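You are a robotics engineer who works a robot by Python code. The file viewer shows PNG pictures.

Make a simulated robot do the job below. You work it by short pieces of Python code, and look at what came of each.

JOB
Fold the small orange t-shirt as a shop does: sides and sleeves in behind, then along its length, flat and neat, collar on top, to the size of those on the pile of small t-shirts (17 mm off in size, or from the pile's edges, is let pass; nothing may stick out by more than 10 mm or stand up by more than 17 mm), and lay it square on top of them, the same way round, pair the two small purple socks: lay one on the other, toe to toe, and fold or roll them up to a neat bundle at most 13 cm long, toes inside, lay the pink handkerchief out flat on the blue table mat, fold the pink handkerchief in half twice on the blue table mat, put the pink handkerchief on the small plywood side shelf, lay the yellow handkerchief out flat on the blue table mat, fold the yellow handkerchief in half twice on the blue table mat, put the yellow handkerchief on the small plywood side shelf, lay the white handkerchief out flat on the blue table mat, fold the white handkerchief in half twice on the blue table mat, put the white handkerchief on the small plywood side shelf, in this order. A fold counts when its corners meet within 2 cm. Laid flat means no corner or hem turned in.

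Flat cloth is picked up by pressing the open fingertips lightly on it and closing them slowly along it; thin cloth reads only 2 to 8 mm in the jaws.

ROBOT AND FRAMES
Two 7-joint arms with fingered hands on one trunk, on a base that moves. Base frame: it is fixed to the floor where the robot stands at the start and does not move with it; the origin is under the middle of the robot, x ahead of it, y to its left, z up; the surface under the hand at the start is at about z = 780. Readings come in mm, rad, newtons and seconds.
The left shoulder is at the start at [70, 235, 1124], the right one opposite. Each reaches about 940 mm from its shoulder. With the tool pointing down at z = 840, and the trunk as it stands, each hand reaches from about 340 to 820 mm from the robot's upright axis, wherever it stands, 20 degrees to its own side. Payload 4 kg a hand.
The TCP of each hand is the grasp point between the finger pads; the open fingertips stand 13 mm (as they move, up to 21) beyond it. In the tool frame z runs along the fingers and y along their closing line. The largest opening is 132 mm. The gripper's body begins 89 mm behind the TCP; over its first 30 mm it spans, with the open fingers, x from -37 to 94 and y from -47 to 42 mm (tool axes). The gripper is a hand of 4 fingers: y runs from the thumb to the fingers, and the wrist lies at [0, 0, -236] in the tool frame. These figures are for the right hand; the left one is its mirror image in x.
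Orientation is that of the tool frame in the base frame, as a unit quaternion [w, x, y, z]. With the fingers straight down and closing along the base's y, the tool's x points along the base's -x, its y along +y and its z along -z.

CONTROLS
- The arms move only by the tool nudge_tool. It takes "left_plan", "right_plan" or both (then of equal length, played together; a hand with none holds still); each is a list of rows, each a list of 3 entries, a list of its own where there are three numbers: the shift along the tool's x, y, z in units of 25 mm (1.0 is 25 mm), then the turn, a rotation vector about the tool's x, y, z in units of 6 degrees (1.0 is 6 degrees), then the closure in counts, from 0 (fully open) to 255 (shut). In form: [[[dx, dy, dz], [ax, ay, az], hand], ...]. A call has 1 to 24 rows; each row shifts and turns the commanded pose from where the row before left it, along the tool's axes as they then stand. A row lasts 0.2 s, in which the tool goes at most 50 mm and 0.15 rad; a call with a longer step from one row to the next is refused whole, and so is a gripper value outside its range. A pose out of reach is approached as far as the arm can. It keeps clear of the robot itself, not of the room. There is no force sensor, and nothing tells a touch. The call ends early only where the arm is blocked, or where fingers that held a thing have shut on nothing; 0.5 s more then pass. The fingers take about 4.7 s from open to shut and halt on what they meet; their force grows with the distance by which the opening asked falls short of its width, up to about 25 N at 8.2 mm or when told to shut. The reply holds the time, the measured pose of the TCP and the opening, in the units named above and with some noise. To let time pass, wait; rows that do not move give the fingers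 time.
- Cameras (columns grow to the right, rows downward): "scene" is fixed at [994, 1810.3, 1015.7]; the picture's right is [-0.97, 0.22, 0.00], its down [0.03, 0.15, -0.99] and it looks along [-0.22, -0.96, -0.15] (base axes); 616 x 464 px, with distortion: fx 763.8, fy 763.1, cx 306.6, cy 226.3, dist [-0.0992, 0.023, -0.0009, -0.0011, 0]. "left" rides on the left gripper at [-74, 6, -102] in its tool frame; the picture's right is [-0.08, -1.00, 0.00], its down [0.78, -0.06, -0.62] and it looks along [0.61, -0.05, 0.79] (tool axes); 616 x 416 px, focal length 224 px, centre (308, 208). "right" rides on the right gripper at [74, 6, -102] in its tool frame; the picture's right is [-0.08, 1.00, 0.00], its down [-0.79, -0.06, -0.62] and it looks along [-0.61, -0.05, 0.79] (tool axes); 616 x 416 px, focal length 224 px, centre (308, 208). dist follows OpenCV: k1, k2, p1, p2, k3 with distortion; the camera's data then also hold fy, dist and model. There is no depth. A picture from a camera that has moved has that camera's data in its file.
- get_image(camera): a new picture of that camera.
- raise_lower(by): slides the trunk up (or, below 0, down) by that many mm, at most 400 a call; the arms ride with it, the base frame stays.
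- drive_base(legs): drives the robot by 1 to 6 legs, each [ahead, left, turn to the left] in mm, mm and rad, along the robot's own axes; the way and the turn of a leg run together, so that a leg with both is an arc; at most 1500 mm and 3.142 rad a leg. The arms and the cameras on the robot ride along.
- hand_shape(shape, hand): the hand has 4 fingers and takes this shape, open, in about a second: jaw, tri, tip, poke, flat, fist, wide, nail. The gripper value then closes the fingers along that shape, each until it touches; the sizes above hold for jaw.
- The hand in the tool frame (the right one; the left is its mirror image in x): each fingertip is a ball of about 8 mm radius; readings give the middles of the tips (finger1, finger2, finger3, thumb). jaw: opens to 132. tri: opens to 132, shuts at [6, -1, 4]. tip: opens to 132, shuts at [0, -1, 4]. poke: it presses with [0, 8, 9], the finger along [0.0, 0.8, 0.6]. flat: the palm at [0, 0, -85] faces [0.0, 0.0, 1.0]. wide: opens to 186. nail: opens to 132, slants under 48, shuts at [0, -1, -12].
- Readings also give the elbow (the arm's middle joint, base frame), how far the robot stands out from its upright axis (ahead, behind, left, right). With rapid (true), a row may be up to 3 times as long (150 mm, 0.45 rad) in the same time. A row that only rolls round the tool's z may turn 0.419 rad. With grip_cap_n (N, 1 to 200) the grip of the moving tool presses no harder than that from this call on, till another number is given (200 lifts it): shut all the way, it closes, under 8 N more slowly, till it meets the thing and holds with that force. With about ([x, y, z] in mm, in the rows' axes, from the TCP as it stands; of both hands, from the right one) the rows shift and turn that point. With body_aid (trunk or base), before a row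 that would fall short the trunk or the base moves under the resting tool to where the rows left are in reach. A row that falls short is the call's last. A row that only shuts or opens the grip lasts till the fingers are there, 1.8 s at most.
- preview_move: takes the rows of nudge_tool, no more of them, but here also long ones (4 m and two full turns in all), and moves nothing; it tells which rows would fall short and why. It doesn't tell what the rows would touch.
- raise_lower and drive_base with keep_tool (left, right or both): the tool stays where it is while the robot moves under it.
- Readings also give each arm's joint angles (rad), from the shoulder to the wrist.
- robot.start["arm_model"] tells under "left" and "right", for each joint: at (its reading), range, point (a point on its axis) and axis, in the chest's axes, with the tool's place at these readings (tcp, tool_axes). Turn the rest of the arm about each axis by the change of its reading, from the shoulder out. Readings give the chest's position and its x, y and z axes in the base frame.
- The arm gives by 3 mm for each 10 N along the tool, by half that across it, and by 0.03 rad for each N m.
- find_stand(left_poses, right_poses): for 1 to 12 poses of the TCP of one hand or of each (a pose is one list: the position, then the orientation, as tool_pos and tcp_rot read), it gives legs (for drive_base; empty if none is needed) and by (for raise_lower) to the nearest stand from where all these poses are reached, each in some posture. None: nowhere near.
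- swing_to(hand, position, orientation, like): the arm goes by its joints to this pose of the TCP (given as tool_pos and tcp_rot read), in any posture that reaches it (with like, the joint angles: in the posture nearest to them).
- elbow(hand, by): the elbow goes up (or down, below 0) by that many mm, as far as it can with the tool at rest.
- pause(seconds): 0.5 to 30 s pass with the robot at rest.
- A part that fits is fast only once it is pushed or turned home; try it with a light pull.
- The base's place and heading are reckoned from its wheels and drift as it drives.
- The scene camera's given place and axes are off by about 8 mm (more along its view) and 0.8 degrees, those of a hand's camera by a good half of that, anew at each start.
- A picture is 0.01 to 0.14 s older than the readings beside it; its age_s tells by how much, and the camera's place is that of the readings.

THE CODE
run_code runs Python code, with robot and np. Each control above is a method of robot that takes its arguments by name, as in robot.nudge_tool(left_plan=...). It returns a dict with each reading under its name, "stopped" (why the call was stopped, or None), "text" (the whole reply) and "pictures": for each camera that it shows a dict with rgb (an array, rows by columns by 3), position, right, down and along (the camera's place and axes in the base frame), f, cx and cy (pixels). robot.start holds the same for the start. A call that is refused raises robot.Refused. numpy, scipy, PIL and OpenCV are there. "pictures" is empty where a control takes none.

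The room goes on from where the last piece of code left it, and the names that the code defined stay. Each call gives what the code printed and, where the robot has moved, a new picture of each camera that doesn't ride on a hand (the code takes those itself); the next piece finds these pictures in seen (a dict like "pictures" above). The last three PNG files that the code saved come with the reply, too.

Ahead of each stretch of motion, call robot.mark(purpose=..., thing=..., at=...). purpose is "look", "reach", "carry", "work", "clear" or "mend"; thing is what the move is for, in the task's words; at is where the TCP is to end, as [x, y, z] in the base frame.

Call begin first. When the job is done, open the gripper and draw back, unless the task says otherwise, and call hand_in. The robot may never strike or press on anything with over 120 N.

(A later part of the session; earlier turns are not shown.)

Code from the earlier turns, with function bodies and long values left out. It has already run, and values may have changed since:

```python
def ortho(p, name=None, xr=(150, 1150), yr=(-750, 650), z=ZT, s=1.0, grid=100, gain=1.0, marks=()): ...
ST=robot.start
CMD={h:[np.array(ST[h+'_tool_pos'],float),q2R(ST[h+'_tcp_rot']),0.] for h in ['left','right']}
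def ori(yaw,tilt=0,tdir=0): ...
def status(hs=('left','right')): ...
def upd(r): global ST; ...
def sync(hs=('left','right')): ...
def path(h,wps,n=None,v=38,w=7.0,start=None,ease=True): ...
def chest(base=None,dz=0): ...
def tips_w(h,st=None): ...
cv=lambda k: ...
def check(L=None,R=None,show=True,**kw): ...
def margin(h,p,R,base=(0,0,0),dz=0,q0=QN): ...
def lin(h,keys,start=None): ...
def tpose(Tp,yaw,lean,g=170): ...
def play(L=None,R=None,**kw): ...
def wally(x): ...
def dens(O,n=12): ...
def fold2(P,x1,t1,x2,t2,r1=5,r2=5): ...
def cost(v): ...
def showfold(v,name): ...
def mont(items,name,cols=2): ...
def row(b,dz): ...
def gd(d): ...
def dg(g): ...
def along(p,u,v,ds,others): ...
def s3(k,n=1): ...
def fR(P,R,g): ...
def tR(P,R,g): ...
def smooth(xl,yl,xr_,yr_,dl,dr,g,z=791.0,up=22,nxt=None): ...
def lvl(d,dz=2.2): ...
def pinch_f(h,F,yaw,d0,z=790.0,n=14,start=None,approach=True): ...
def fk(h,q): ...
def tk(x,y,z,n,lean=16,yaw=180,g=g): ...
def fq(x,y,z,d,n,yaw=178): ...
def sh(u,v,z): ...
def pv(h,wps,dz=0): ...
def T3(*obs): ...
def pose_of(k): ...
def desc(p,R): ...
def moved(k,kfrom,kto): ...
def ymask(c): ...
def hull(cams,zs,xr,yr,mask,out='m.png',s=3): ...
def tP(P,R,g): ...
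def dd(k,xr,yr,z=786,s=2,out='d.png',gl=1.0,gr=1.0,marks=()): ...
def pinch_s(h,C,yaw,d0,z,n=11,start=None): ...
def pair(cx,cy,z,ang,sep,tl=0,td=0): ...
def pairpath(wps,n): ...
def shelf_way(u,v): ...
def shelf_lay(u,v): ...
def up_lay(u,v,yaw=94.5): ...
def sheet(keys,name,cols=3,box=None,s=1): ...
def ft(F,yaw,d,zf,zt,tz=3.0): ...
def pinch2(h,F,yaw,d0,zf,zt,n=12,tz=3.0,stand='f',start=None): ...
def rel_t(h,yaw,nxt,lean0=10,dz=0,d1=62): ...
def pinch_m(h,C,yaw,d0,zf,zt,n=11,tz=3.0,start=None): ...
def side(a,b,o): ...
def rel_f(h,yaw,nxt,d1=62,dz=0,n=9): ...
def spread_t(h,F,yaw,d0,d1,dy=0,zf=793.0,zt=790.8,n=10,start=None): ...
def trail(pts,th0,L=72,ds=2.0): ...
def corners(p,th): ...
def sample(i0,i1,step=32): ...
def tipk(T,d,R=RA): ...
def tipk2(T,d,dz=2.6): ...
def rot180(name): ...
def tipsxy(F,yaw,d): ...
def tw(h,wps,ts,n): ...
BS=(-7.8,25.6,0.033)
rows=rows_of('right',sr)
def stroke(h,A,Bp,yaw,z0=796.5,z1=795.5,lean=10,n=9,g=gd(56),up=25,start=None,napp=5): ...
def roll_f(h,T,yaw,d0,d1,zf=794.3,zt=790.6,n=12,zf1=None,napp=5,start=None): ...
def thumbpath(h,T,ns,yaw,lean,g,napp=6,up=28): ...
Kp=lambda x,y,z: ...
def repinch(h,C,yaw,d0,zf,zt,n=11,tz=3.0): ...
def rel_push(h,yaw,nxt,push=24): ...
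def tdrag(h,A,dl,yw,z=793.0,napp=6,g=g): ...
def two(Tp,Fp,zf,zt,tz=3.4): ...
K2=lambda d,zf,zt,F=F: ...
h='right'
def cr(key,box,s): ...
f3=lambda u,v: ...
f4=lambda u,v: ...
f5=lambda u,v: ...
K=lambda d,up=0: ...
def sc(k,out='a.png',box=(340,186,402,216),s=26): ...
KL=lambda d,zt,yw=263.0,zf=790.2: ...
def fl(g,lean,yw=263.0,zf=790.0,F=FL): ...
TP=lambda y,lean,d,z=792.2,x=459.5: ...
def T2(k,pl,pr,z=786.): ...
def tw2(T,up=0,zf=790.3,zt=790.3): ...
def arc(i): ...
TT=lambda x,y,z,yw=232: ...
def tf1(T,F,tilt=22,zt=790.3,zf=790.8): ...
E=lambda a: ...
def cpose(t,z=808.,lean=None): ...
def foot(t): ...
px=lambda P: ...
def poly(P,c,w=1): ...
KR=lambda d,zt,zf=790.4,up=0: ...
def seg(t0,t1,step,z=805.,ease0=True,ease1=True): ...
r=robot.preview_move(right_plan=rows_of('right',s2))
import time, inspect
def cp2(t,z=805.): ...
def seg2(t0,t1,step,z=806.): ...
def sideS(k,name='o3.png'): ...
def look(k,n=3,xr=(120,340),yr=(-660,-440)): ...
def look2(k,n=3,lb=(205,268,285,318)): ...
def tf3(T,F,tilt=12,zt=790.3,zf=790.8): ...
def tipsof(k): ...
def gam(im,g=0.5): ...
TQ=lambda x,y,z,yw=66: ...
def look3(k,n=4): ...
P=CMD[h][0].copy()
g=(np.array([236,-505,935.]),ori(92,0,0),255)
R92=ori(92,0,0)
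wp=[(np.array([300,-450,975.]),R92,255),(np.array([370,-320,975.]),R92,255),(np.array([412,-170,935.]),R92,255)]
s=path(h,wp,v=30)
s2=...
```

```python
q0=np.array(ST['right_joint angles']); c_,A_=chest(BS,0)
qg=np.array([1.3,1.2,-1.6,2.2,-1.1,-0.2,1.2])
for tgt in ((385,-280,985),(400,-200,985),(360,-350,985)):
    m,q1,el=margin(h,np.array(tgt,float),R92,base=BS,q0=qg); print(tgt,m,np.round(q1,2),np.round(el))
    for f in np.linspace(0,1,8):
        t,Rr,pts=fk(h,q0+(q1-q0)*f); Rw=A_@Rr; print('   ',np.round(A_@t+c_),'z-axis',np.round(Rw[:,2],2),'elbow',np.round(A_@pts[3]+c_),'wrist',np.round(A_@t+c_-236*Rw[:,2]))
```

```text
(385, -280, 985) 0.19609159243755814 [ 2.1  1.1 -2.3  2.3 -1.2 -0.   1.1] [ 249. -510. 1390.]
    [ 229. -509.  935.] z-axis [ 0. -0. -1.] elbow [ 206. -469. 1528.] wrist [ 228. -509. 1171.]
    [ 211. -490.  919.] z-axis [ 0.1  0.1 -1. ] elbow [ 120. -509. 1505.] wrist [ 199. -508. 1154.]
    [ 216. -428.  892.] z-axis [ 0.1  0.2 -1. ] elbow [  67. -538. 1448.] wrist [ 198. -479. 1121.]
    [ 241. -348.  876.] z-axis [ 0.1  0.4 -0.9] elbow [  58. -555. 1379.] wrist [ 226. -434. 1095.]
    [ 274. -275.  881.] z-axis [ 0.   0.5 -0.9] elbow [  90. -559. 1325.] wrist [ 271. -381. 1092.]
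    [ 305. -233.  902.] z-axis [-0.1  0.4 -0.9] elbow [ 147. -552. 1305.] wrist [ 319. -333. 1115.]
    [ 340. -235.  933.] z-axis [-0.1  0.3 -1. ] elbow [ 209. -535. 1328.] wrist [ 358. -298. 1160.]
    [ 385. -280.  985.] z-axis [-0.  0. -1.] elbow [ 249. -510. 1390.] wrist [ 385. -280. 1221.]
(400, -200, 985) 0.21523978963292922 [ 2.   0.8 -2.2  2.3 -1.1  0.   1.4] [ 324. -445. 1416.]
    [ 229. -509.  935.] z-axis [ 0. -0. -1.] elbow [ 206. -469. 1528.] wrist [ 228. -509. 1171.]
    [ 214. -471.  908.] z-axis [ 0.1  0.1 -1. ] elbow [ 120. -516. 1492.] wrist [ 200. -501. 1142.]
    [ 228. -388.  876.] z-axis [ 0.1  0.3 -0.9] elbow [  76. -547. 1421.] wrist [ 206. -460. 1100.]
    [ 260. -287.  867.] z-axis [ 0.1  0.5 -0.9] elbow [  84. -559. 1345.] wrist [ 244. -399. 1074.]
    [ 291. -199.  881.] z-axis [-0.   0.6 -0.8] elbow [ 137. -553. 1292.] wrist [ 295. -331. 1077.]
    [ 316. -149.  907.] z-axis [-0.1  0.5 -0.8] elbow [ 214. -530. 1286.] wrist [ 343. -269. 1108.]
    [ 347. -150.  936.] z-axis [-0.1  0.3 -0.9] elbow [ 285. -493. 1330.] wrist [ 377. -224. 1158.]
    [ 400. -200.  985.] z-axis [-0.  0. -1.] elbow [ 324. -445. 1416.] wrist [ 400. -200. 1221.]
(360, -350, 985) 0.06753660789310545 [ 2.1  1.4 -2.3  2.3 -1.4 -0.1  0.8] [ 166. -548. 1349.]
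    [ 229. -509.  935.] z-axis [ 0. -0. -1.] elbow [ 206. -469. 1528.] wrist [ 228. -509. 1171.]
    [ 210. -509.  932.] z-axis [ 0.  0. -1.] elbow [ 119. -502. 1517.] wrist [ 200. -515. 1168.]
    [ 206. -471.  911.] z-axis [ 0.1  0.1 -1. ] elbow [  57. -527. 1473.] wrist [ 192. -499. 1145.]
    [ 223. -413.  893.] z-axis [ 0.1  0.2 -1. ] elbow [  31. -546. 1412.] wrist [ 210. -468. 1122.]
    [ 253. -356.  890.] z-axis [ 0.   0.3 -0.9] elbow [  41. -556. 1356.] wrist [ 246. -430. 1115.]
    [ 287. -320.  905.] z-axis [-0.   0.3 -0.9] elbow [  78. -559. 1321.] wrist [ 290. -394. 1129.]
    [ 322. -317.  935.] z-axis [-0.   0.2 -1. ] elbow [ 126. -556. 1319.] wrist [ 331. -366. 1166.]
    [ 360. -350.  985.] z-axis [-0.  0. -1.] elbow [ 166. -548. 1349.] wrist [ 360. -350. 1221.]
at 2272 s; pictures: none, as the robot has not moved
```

```python
g=(np.array([325,-450,1005.]),R92,255)
s=path(h,[g],v=28)
robot.mark(purpose='mend',thing='white handkerchief',at=[float(v) for v in g[0]])
play(R=s,quiet=True); status(('right',))
q0=np.array(ST['right_joint angles'])
for tgt in ((400,-200,985),(415,-170,985)):
    m,q1,el=margin(h,np.array(tgt,float),R92,base=BS,q0=qg); print(tgt,m,np.round(q1,2),np.round(el))
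    for f in np.linspace(0,1,8):
        t,Rr,pts=fk(h,q0+(q1-q0)*f); Rw=A_@Rr; print('   ',np.round(A_@t+c_),'z-axis',np.round(Rw[:,2],2),'elbow',np.round(A_@pts[3]+c_))
```

```text
right pos [ 324.4 -450.6 1005.7] err [-0.6 -0.6  0.7] rot err deg [-0.   0.2  0.1] w 4.5 g 255 
   q [-0.141, 2.332, -0.597, 2.271, -0.545, 0.183, 0.613] elbow [138.0, -468.0, 1549.8] 
   tips [[22.1, 6.9, 2.7], [-0.3, 12.8, 4.7], [-22.7, 7.0, 3.3], [0.8, -4.8, 0.8]]
t 2274.8 base [-7.8, 25.6, 0.033] chest [10.0, 27.2, 1330.9] stopped None
(400, -200, 985) 0.2142374645176508 [ 2.   0.8 -2.2  2.3 -1.1  0.   1.4] [ 324. -445. 1416.]
    [ 317. -456. 1005.] z-axis [-0. -0. -1.] elbow [ 150. -472. 1549.]
    [ 302. -433.  978.] z-axis [ 0.1  0.1 -1. ] elbow [  87. -519. 1491.]
    [ 307. -369.  947.] z-axis [ 0.1  0.3 -0.9] elbow [  66. -548. 1415.]
    [ 323. -284.  932.] z-axis [ 0.1  0.5 -0.9] elbow [  90. -559. 1344.]
    [ 338. -207.  935.] z-axis [-0.   0.5 -0.9] elbow [ 148. -552. 1300.]
    [ 347. -159.  945.] z-axis [-0.1  0.5 -0.9] elbow [ 221. -528. 1299.]
    [ 364. -156.  958.] z-axis [-0.1  0.3 -1. ] elbow [ 287. -492. 1341.]
    [ 400. -200.  986.] z-axis [-0.  0. -1.] elbow [ 324. -445. 1417.]
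(415, -170, 985) 0.271824218665766 [ 2.   0.7 -2.2  2.2 -1.1  0.   1.4] [ 348. -416. 1421.]
    [ 317. -456. 1005.] z-axis [-0. -0. -1.] elbow [ 150. -472. 1549.]
    [ 305. -429.  975.] z-axis [ 0.1  0.2 -1. ] elbow [  89. -522. 1487.]
    [ 314. -360.  943.] z-axis [ 0.1  0.3 -0.9] elbow [  72. -551. 1406.]
    [ 334. -270.  929.] z-axis [ 0.1  0.5 -0.9] elbow [ 101. -559. 1332.]
    [ 349. -187.  934.] z-axis [-0.   0.6 -0.8] elbow [ 166. -546. 1290.]
    [ 358. -135.  946.] z-axis [-0.1  0.5 -0.9] elbow [ 245. -516. 1292.]
    [ 375. -128.  959.] z-axis [-0.1  0.3 -0.9] elbow [ 312. -472. 1340.]
    [ 415. -170.  986.] z-axis [-0.  0. -1.] elbow [ 348. -416. 1421.]
at 2275 s; pictures: scene
```

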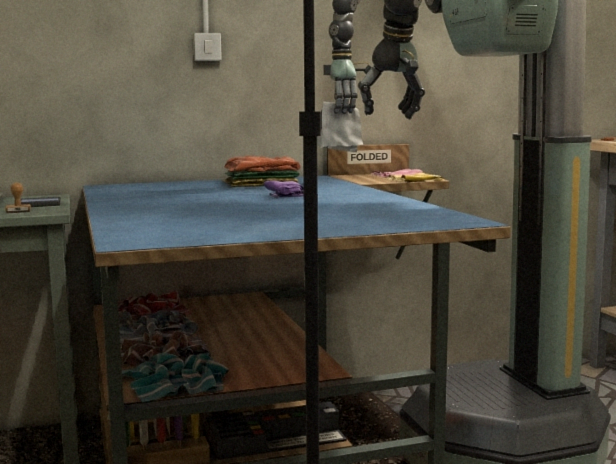

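```python
tgt=np.array([412,-185,1003.])
m,q1,el=margin(h,tgt,R92,base=BS,q0=qg); print(m,q1)
qq=R92.as_quat()
robot.mark(purpose='mend',thing='white handkerchief',at=[float(v) for v in tgt])
r=robot.swing_to(hand='right',position=[float(v) for v in tgt],orientation=[float(qq[3]),float(qq[0]),float(qq[1]),float(qq[2])],like=[float(v) for v in q1]); upd(r); sync()
status(('right',)); print(CMD[h]); s3('637',6)
gam(cr('R637',(180,0,480,280),4),0.8).save('o1.png'); cr('L637',(0,0,616,416),2).save('o3.png')
```

```text
0.23888823245089208 [ 2.1  0.8 -2.2  2.3 -1.1  0.1  1.4]
Traceback (most recent call last):
  File "code839", line 5, in <module>
    r=robot.swing_to(hand='right',position=[float(v) for v in tgt],orientation=[float(qq[3]),float(qq[0]),float(qq[1]),float(qq[2])],like=[float(v) for v in q1]); upd(r); sync()
Refused: it found no way there; nothing moved
at 2276 s; pictures: scene
```

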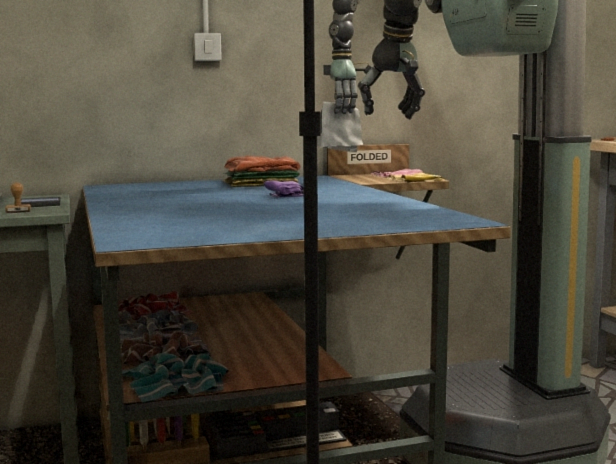

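```python
res=[]
for x,y in ((385,-280),(400,-220),(420,-170),(440,-220),(400,-320)):
  for z in (950,970,985):
    for ln in (0,15):
      Rt=ori(92,ln,92)
      m,q1,el=margin(h,np.array([x,y,z],float),Rt,base=BS,q0=qg)
      P=np.array([A_@fk(h,q0+(q1-q0)*f)[0]+c_ for f in np.linspace(0,1,21)])
      res.append((x,y,z,ln,round(m,2),round(P[:,2].min()),round(z-P[:,2].min()),np.round(q1,1)))
for r_ in res: print(r_)
```

```text
(385, -280, 950, 0, np.float64(0.24), 913, 37, array([ 1.9,  1.1, -2.3,  2.3, -1.2, -0.1,  1.1]))
(385, -280, 950, 15, np.float64(0.32), 930, 20, array([ 1.8,  1.4, -2.1,  2.2, -1.1,  0. ,  0.8]))
(385, -280, 970, 0, np.float64(0.21), 925, 45, array([ 2. ,  1.1, -2.3,  2.3, -1.2, -0.1,  1.1]))
(385, -280, 970, 15, np.float64(0.29), 940, 30, array([ 2. ,  1.4, -2.2,  2.2, -1.1,  0.1,  0.8]))
(385, -280, 985, 0, np.float64(0.2), 934, 51, array([ 2.1,  1.1, -2.3,  2.3, -1.2, -0. ,  1.1]))
(385, -280, 985, 15, np.float64(0.27), 949, 36, array([ 2. ,  1.4, -2.2,  2.2, -1.2,  0.1,  0.8]))
(400, -220, 950, 0, np.float64(0.26), 911, 39, array([ 1.9,  0.9, -2.2,  2.3, -1.1, -0.1,  1.3]))
(400, -220, 950, 15, np.float64(0.3), 927, 23, array([ 1.6,  1.2, -1.9,  2.2, -1.1, -0. ,  1. ]))
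(400, -220, 970, 0, np.float64(0.23), 923, 47, array([ 2. ,  0.9, -2.2,  2.3, -1.2, -0. ,  1.3]))
(400, -220, 970, 15, np.float64(0.27), 938, 32, array([ 1.8,  1.2, -2. ,  2.2, -1.1,  0. ,  1. ]))
(400, -220, 985, 0, np.float64(0.22), 931, 54, array([ 2. ,  0.9, -2.2,  2.3, -1.2,  0. ,  1.3]))
(400, -220, 985, 15, np.float64(0.25), 946, 39, array([ 1.9,  1.2, -2. ,  2.3, -1.1,  0.1,  1. ]))
(420, -170, 950, 0, np.float64(0.33), 909, 41, array([ 1.9,  0.7, -2.2,  2.2, -1.1, -0.1,  1.4]))
(420, -170, 950, 15, np.float64(0.34), 921, 29, array([ 1.6,  1.1, -1.8,  2.2, -1.1, -0. ,  1.1]))
(420, -170, 970, 0, np.float64(0.31), 920, 50, array([ 1.9,  0.7, -2.2,  2.2, -1.1, -0. ,  1.4]))
(420, -170, 970, 15, np.float64(0.32), 932, 38, array([ 1.7,  1.1, -1.9,  2.2, -1.1,  0. ,  1.1]))
(420, -170, 985, 0, np.float64(0.29), 928, 57, array([ 2. ,  0.7, -2.2,  2.2, -1.1,  0. ,  1.4]))
(420, -170, 985, 15, np.float64(0.3), 940, 45, array([ 1.8,  1.1, -1.9,  2.2, -1.1,  0.1,  1.1]))
(440, -220, 950, 0, np.float64(0.34), 904, 46, array([ 1.9,  0.9, -2.2,  2.1, -1.1, -0. ,  1.2]))
(440, -220, 950, 15, np.float64(0.35), 920, 30, array([ 1.6,  1.1, -1.9,  2.1, -1.1,  0. ,  0.9]))
(440, -220, 970, 0, np.float64(0.33), 915, 55, array([ 2. ,  0.9, -2.2,  2.1, -1.1,  0. ,  1.2]))
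(440, -220, 970, 15, np.float64(0.35), 931, 39, array([ 1.7,  1.1, -2. ,  2.1, -1.1,  0.1,  0.9]))
(440, -220, 985, 0, np.float64(0.32), 923, 62, array([ 2. ,  0.9, -2.2,  2.2, -1.1,  0.1,  1.2]))
(440, -220, 985, 15, np.float64(0.35), 939, 46, array([ 1.8,  1.1, -2. ,  2.1, -1.1,  0.1,  1. ]))
(400, -320, 950, 0, np.float64(0.24), 911, 39, array([ 2. ,  1.2, -2.3,  2.2, -1.2, -0.1,  0.9]))
(400, -320, 950, 15, np.float64(0.34), 926, 24, array([ 1.9,  1.4, -2.2,  2.1, -1.1,  0.1,  0.6]))
(400, -320, 970, 0, np.float64(0.2), 923, 47, array([ 2. ,  1.2, -2.3,  2.2, -1.3, -0. ,  0.9]))
(400, -320, 970, 15, np.float64(0.29), 938, 32, array([ 2. ,  1.4, -2.2,  2.1, -1.2,  0.1,  0.7]))
(400, -320, 985, 0, np.float64(0.18), 931, 54, array([ 2.1,  1.2, -2.3,  2.2, -1.3, -0. ,  0.9]))
(400, -320, 985, 15, np.float64(0.25), 946, 39, array([ 2.1,  1.4, -2.2,  2.1, -1.2,  0.2,  0.7]))
at 2276 s; pictures: none, as the robot has not moved
```

```python
tgt=np.array([400,-220,985.]); Rt=ori(92,15,92)
m,q1,el=margin(h,tgt,Rt,base=BS,q0=qg)
qq=Rt.as_quat()
robot.mark(purpose='mend',thing='white handkerchief',at=[float(v) for v in tgt])
r=robot.swing_to(hand='right',position=[float(v) for v in tgt],orientation=[float(qq[3]),float(qq[0]),float(qq[1]),float(qq[2])],like=[float(v) for v in q1]); upd(r); sync()
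status(('right',)); print(CMD[h]); s3('637',6)
gam(cr('R637',(180,0,480,280),4),0.8).save('o1.png'); cr('L637',(0,0,616,416),2).save('o3.png')
```

```text
right pos [ 400.  -220.1  985.3] err [0. 0. 0.] rot err deg [0. 0. 0.] w 4.5 g 255 
   q [1.805, 1.251, -1.984, 2.278, -1.152, 0.059, 1.004] elbow [217.9, -522.1, 1349.0] 
   tips [[22.1, 6.9, 2.7], [-0.3, 12.8, 4.7], [-22.7, 7.0, 3.3], [0.8, -4.8, 0.8]]
t 2280.5 base [-7.8, 25.6, 0.033] chest [10.7, 27.5, 1331.5] stopped None
[array([ 400. , -220.1,  985.3]), Rotation.from_matrix(array([[-1. , -0. , -0. ],
                            [-0. ,  1. ,  0.3],
                            [-0. ,  0.3, -1. ]])), 255]
at 2281 s; pictures: scene, o1.png, o3.png
```

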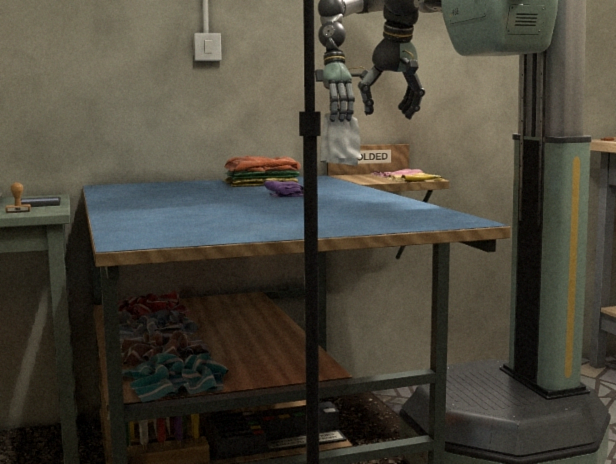

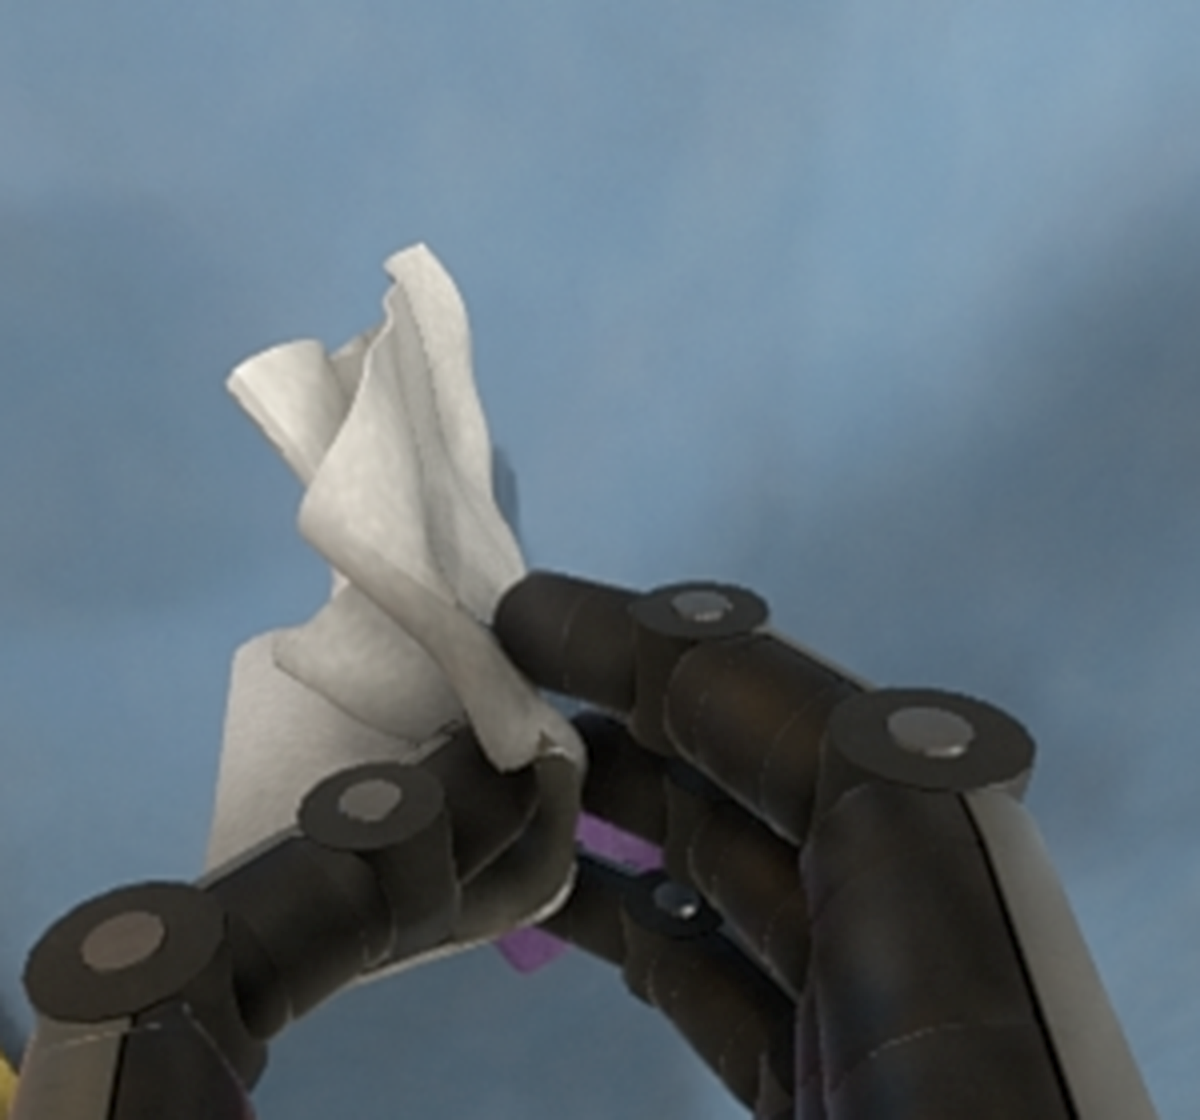

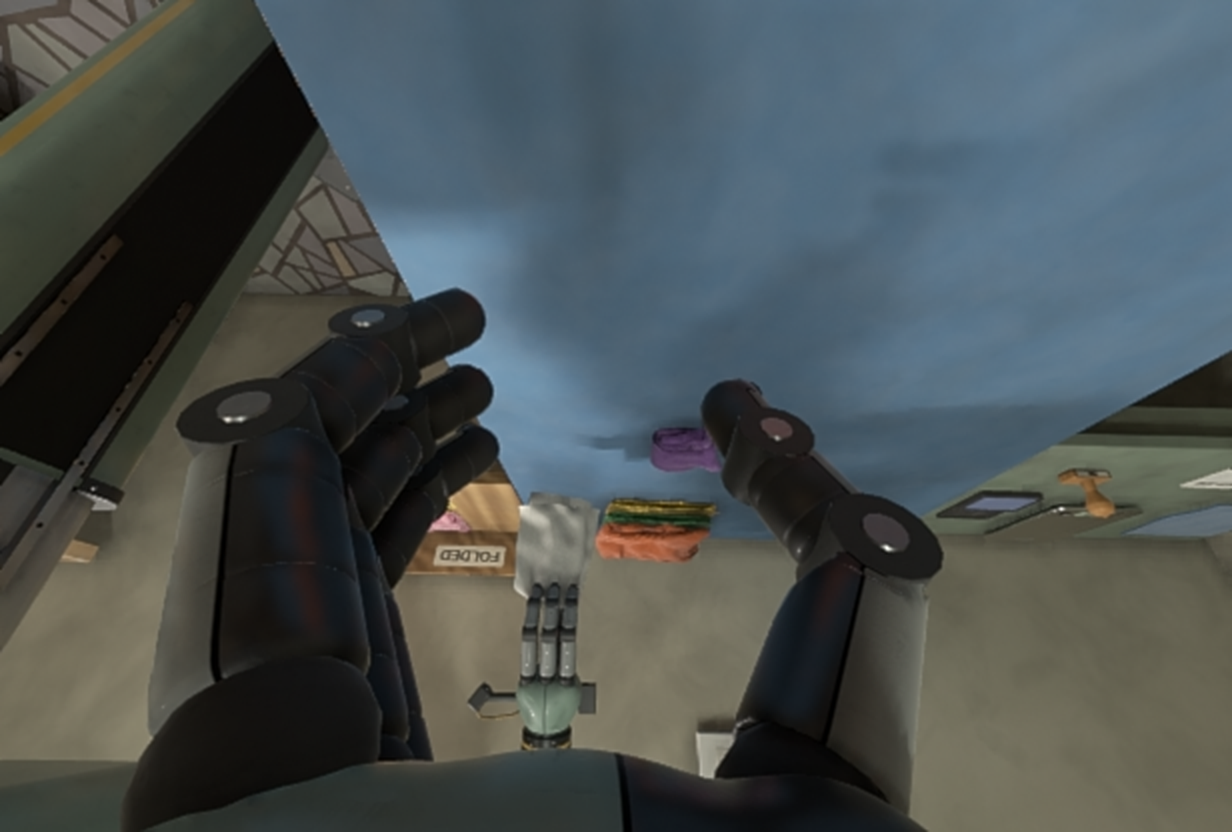

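```python
wp=[(np.array([414,-125,918.]),ori(91,4,91),255),(np.array([418,-72,868.]),ori(90,2,270),255),(np.array([420,-18,826.]),ori(90,7,270),255),(np.array([420,22,805.]),ori(90,10,270),255)]
s=path(h,wp,v=21)
robot.mark(purpose='mend',thing='white handkerchief',at=[float(v) for v in wp[-1][0]])
play(R=s,quiet=True)
def look4(k,n=4,xr=(310,530),yr=(-140,80),left=True):
    status(('right',)); print(tips_w(h)); s3(k,n)
    ortho(cv('R'+k),'o1.png',z=786,xr=xr,yr=yr,s=4.5,grid=20,gain=1.3)
    gam(cr('R'+k,(0,0,616,416),2),0.8).save('o2.png'); print('cam',cv('R'+k)['position'])
    if left: ortho(cv('L'+k),'o3.png',z=786,xr=xr,yr=yr,s=3,grid=20,gain=1.3)
look4('638')
```

```text
right pos [418.8  23.  805.1] err [-1.2  1.   0.1] rot err deg [-0.1  0.2  0.1] w 4.5 g 255 
   q [1.381, 0.017, -2.042, 1.545, -1.269, -0.187, 1.593] elbow [408.9, -172.9, 1251.0] 
   tips [[22.1, 6.9, 2.7], [-0.3, 12.8, 4.7], [-22.7, 7.0, 3.3], [0.8, -4.8, 0.8]]
t 2285.0 base [-7.8, 25.6, 0.033] chest [11.4, 29.7, 1331.4] stopped None
[[396.7  29.3 801.3]
 [419.1  34.8 798.2]
 [441.5  29.4 800.5]
 [418.   18.1 805.2]]
cam [343.4  45.4 910.2]
at 2285 s; pictures: scene, o1.png, o2.png, o3.png
```

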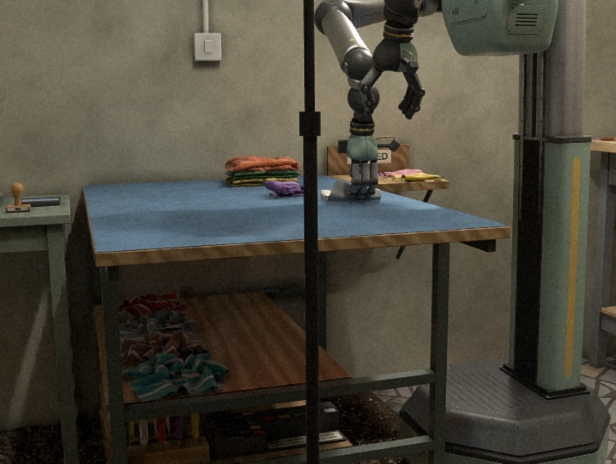

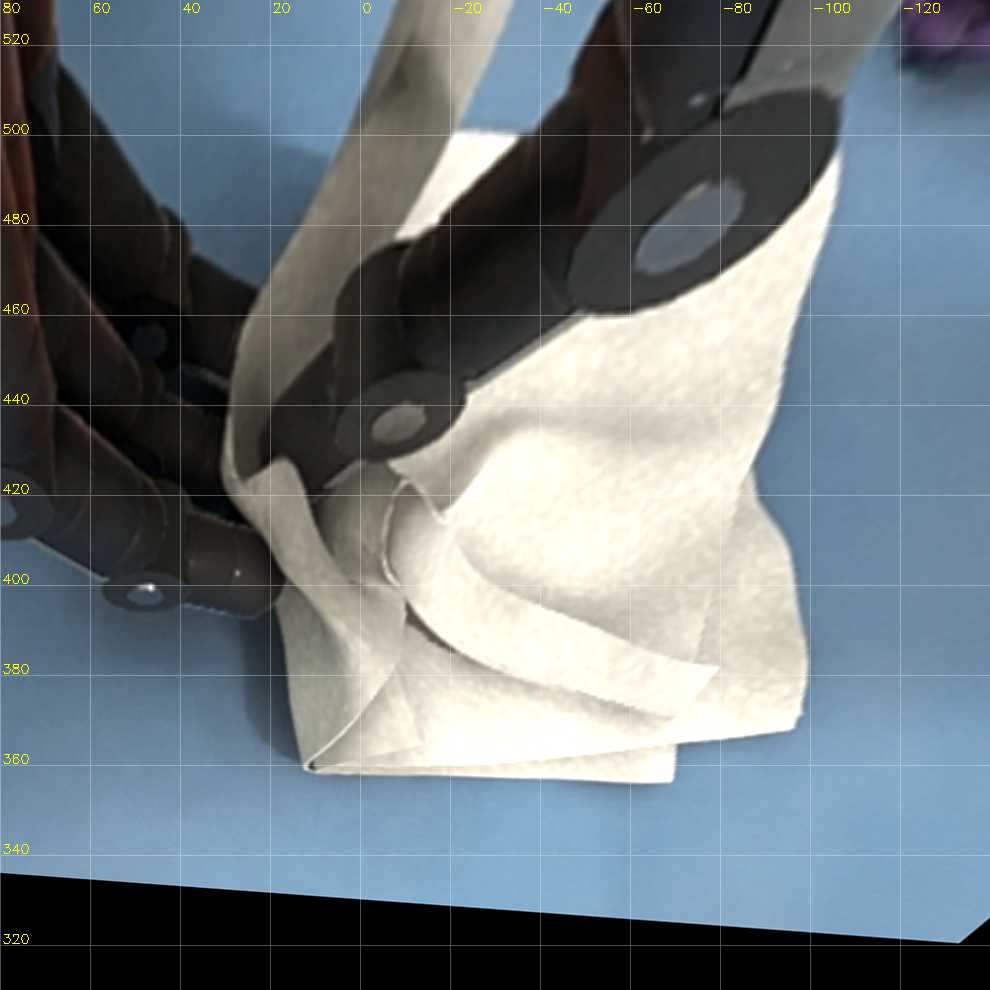

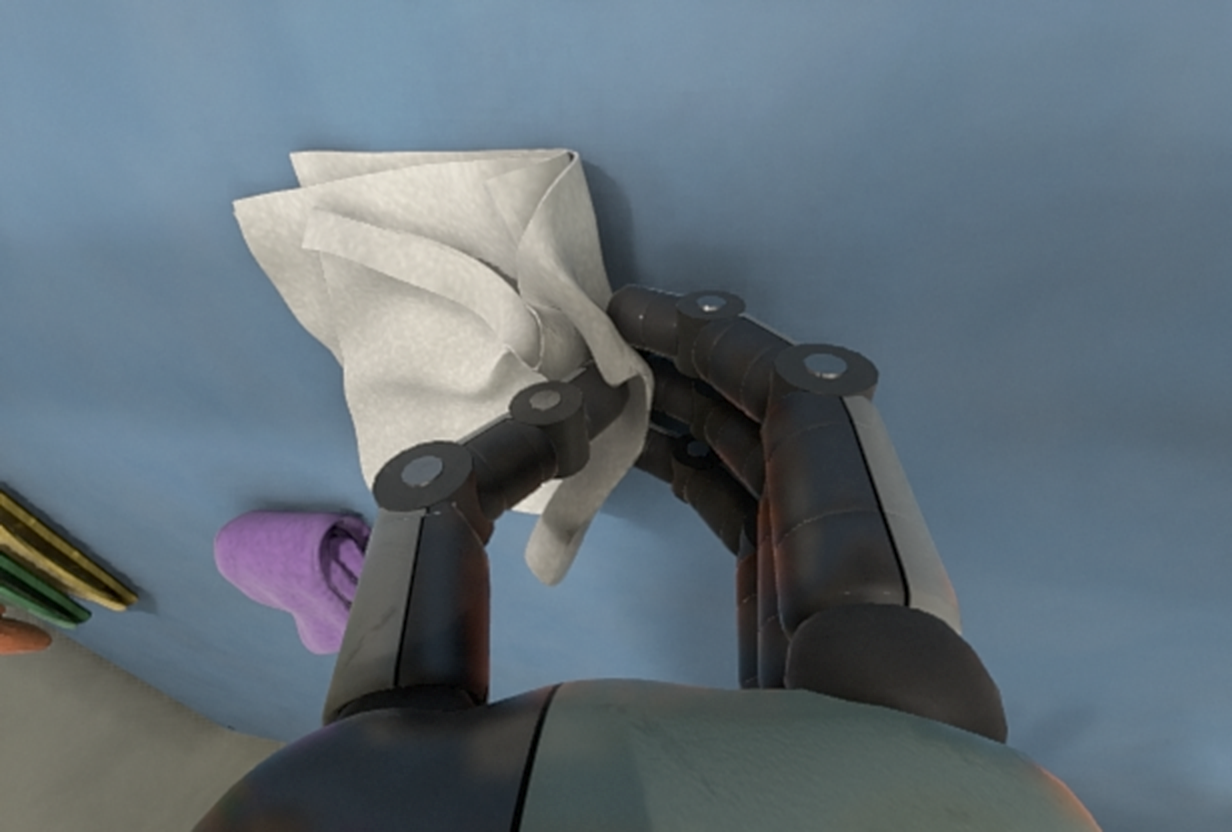

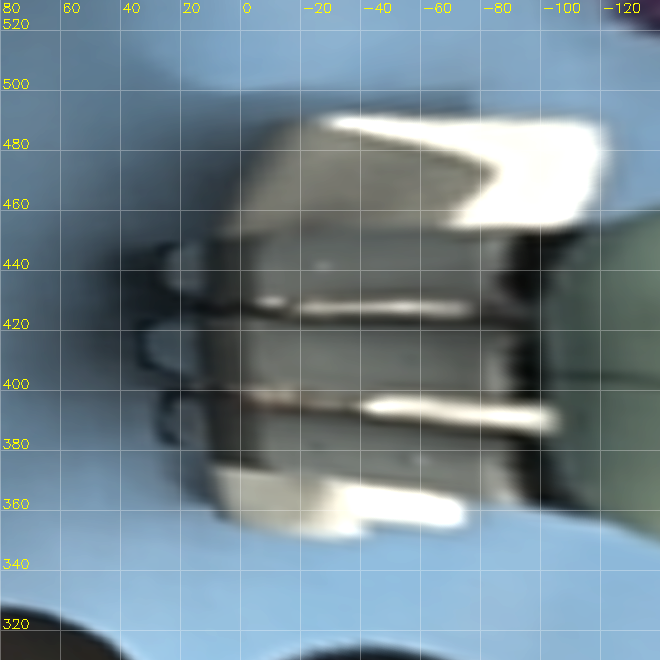

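```python
P,R,_=CMD[h]; T=P+R.apply([0,-9.7,3.8])
def tp2(T,yaw,lean,d): return tpose(T,yaw,lean,gd(d))
ks=[tp2(T+[0,0,-1],90,-4,36)+(3,),tp2(T+[0,4,-1],90,2,66)+(5,)]
s=lin(h,ks); s+=path(h,[(ks[-1][0]+[0,4,35],ori(90,2,90),gd(70)),(np.array([425,5,895.]),ori(90,0,0),gd(110))],start=ks[-1][:3],n=7)
robot.mark(purpose='clear',thing='white handkerchief',at=[float(v) for v in s[-1][0]])
play(R=s,quiet=True)
look4('639',8)
```

```text
right pos [424.6   4.9 895. ] err [-0.4 -0.1 -0. ] rot err deg [0.2 0.1 0.2] w 91.0 g 77.27272727272727 
   q [1.546, 0.281, -1.929, 1.887, -1.225, -0.147, 1.616] elbow [414.9, -262.0, 1310.9] 
   tips [[23.0, 53.9, 6.4], [0.3, 54.4, 5.2], [-22.8, 53.9, 5.9], [-0.3, -55.9, 4.4]]
t 2288.9 base [-7.8, 25.6, 0.033] chest [11.5, 29.3, 1331.5] stopped None
[[401.4  58.7 888.9]
 [424.1  59.3 890. ]
 [447.2  58.9 889.3]
 [425.1 -51.  890.4]]
cam [ 348.9    8.7 1003. ]
at 2289 s; pictures: scene, o1.png, o2.png, o3.png
```

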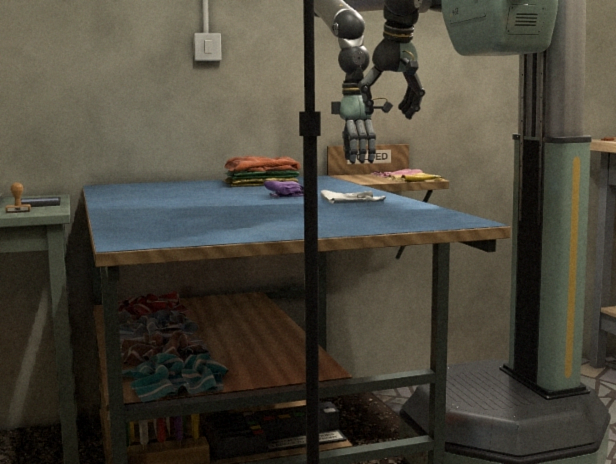

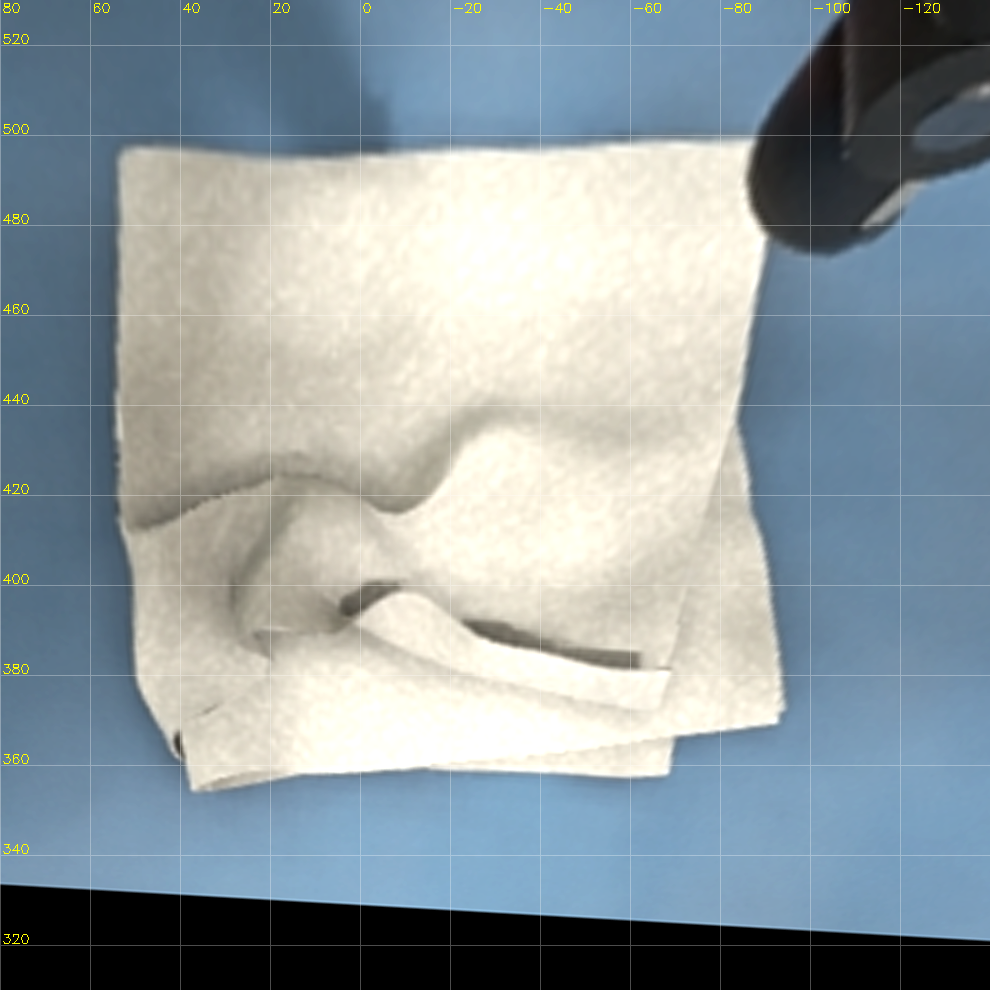

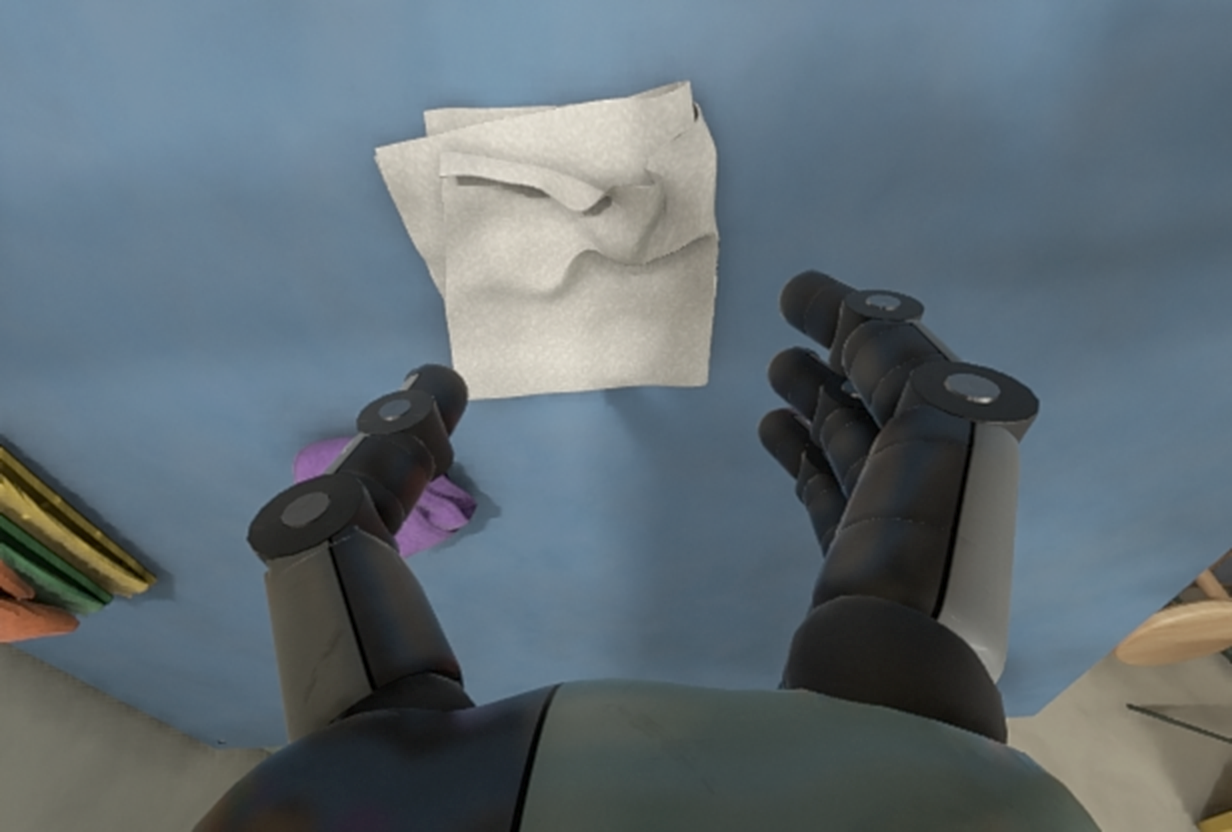

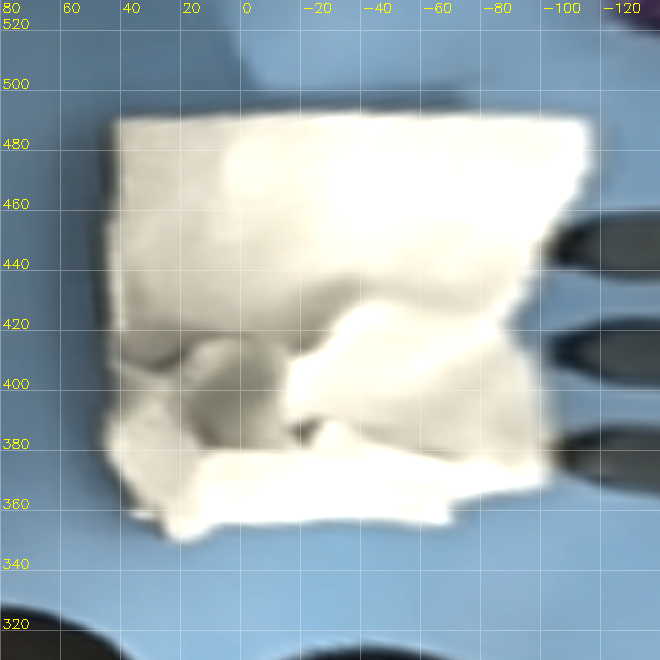

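```python
print(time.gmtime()[3:5])
c0=np.array([396,15,0.]); yw=100
def pin(d,z): return (np.array([c0[0],c0[1],z+4.6]),ori(yw,1.5,yw),gd(d))
k0=pin(46,825); k1=pin(46,794)
s=path(h,[k0]); s+=lin(h,[k1+(4,),pin(30,793.5)+(4,),(pin(18,794)[0],k1[1],255,4)],start=k0); s+=[s[-1]]*2
robot.mark(purpose='mend',thing='white handkerchief',at=[float(v) for v in s[-1][0]])
play(R=s,quiet=True)
look4('640',3,left=False)
```

```text
(13, 14)
right pos [395.   14.5 798.8] err [-1.  -0.5  0.2] rot err deg [ 0.1  0.5 -0.1] w 3.8 g 255.0 
   q [1.379, 0.222, -2.058, 1.768, -1.052, -0.284, 1.375] elbow [409.0, -244.0, 1248.9] 
   tips [[22.5, 3.0, 2.5], [0.0, 9.5, 4.2], [-22.3, 2.2, 2.9], [0.6, -7.2, 0.9]]
t 2293.2 base [-7.8, 25.6, 0.033] chest [11.3, 29.2, 1330.7] stopped None
[[372.3  13.7 796.6]
 [393.3  24.  794.9]
 [416.6  20.6 795.8]
 [395.6   7.3 797.7]]
cam [320.8   3.1 907.3]
at 2293 s; pictures: scene, o1.png, o2.png
```

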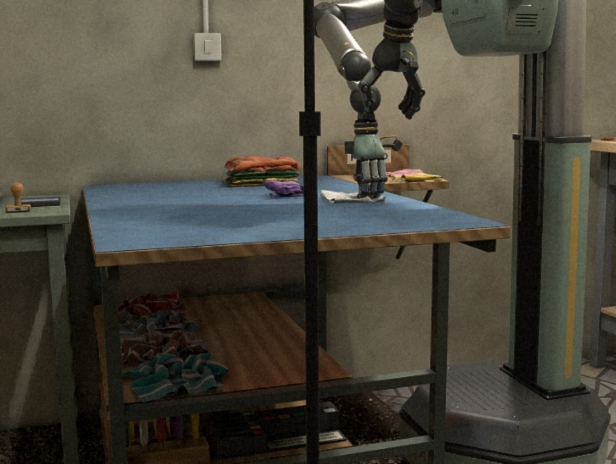

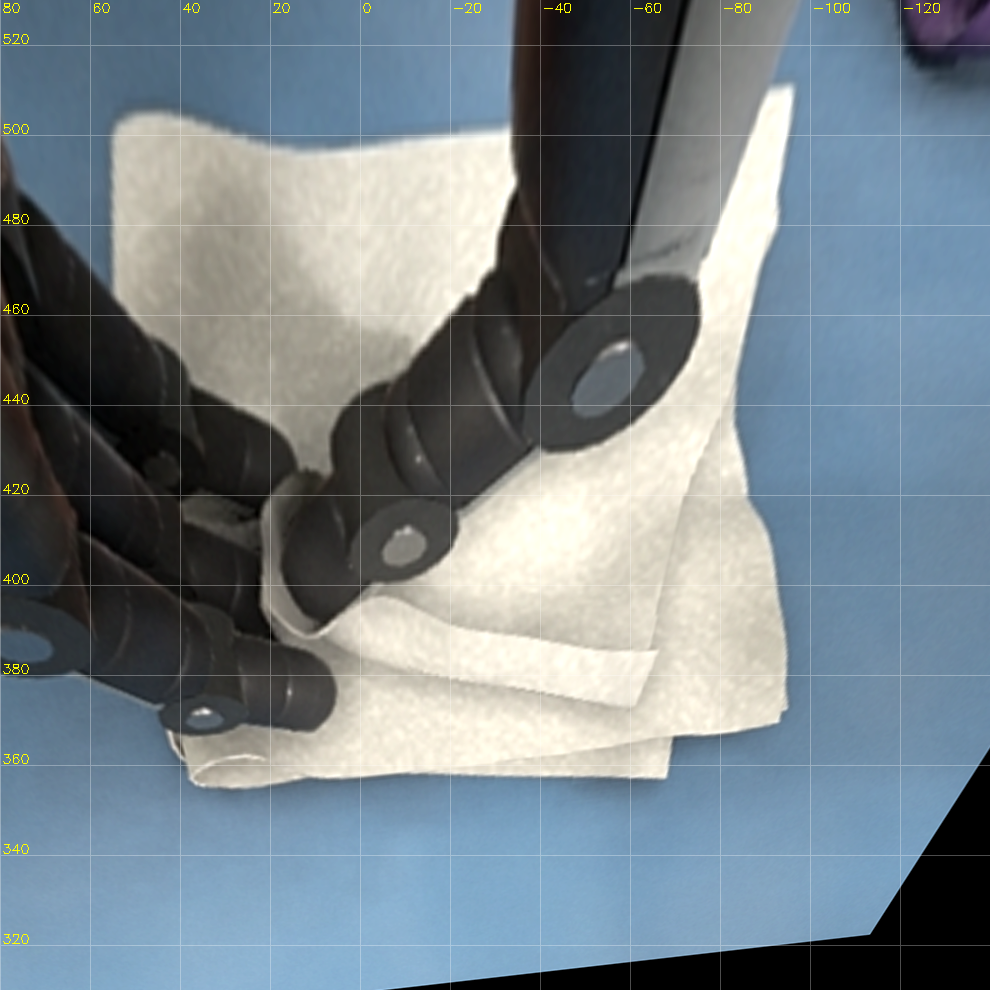

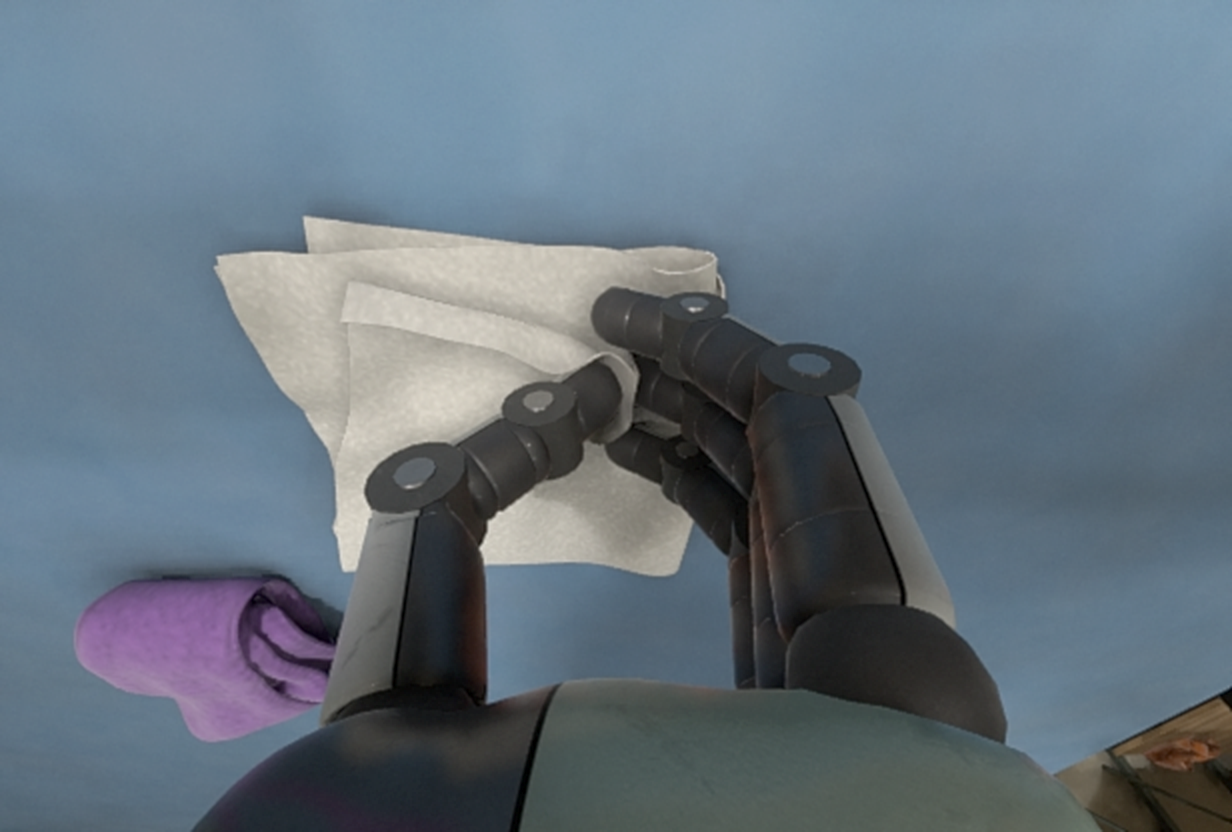

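```python
Rp=CMD[h][1]
s=path(h,[(np.array([390,17,815.]),Rp,255),(np.array([366,28,816.]),Rp,255)],n=10)
robot.mark(purpose='mend',thing='white handkerchief',at=[float(v) for v in s[-1][0]])
play(R=s+[s[-1]],quiet=True)
look4('641',3,xr=(300,520))
```

```text
right pos [364.6  27.9 816.7] err [-1.4 -0.1  0.7] rot err deg [ 0.2  0.3 -0.1] w 0.0 g 255 
   q [1.384, 0.194, -2.028, 1.861, -1.112, -0.319, 1.494] elbow [410.1, -234.0, 1251.0] 
   tips [[23.1, 0.2, 2.2], [0.1, 9.8, 6.6], [-23.5, -0.3, 3.2], [-0.4, -6.3, 0.7]]
t 2295.7 base [-7.7, 25.6, 0.033] chest [11.3, 29.4, 1330.7] stopped None
[[341.8  24.2 814.6]
 [362.8  37.7 810.4]
 [387.8  31.7 813.4]
 [366.1  21.8 815.8]]
cam [290.2  16.3 925.2]
at 2296 s; pictures: scene, o1.png, o2.png, o3.png
```

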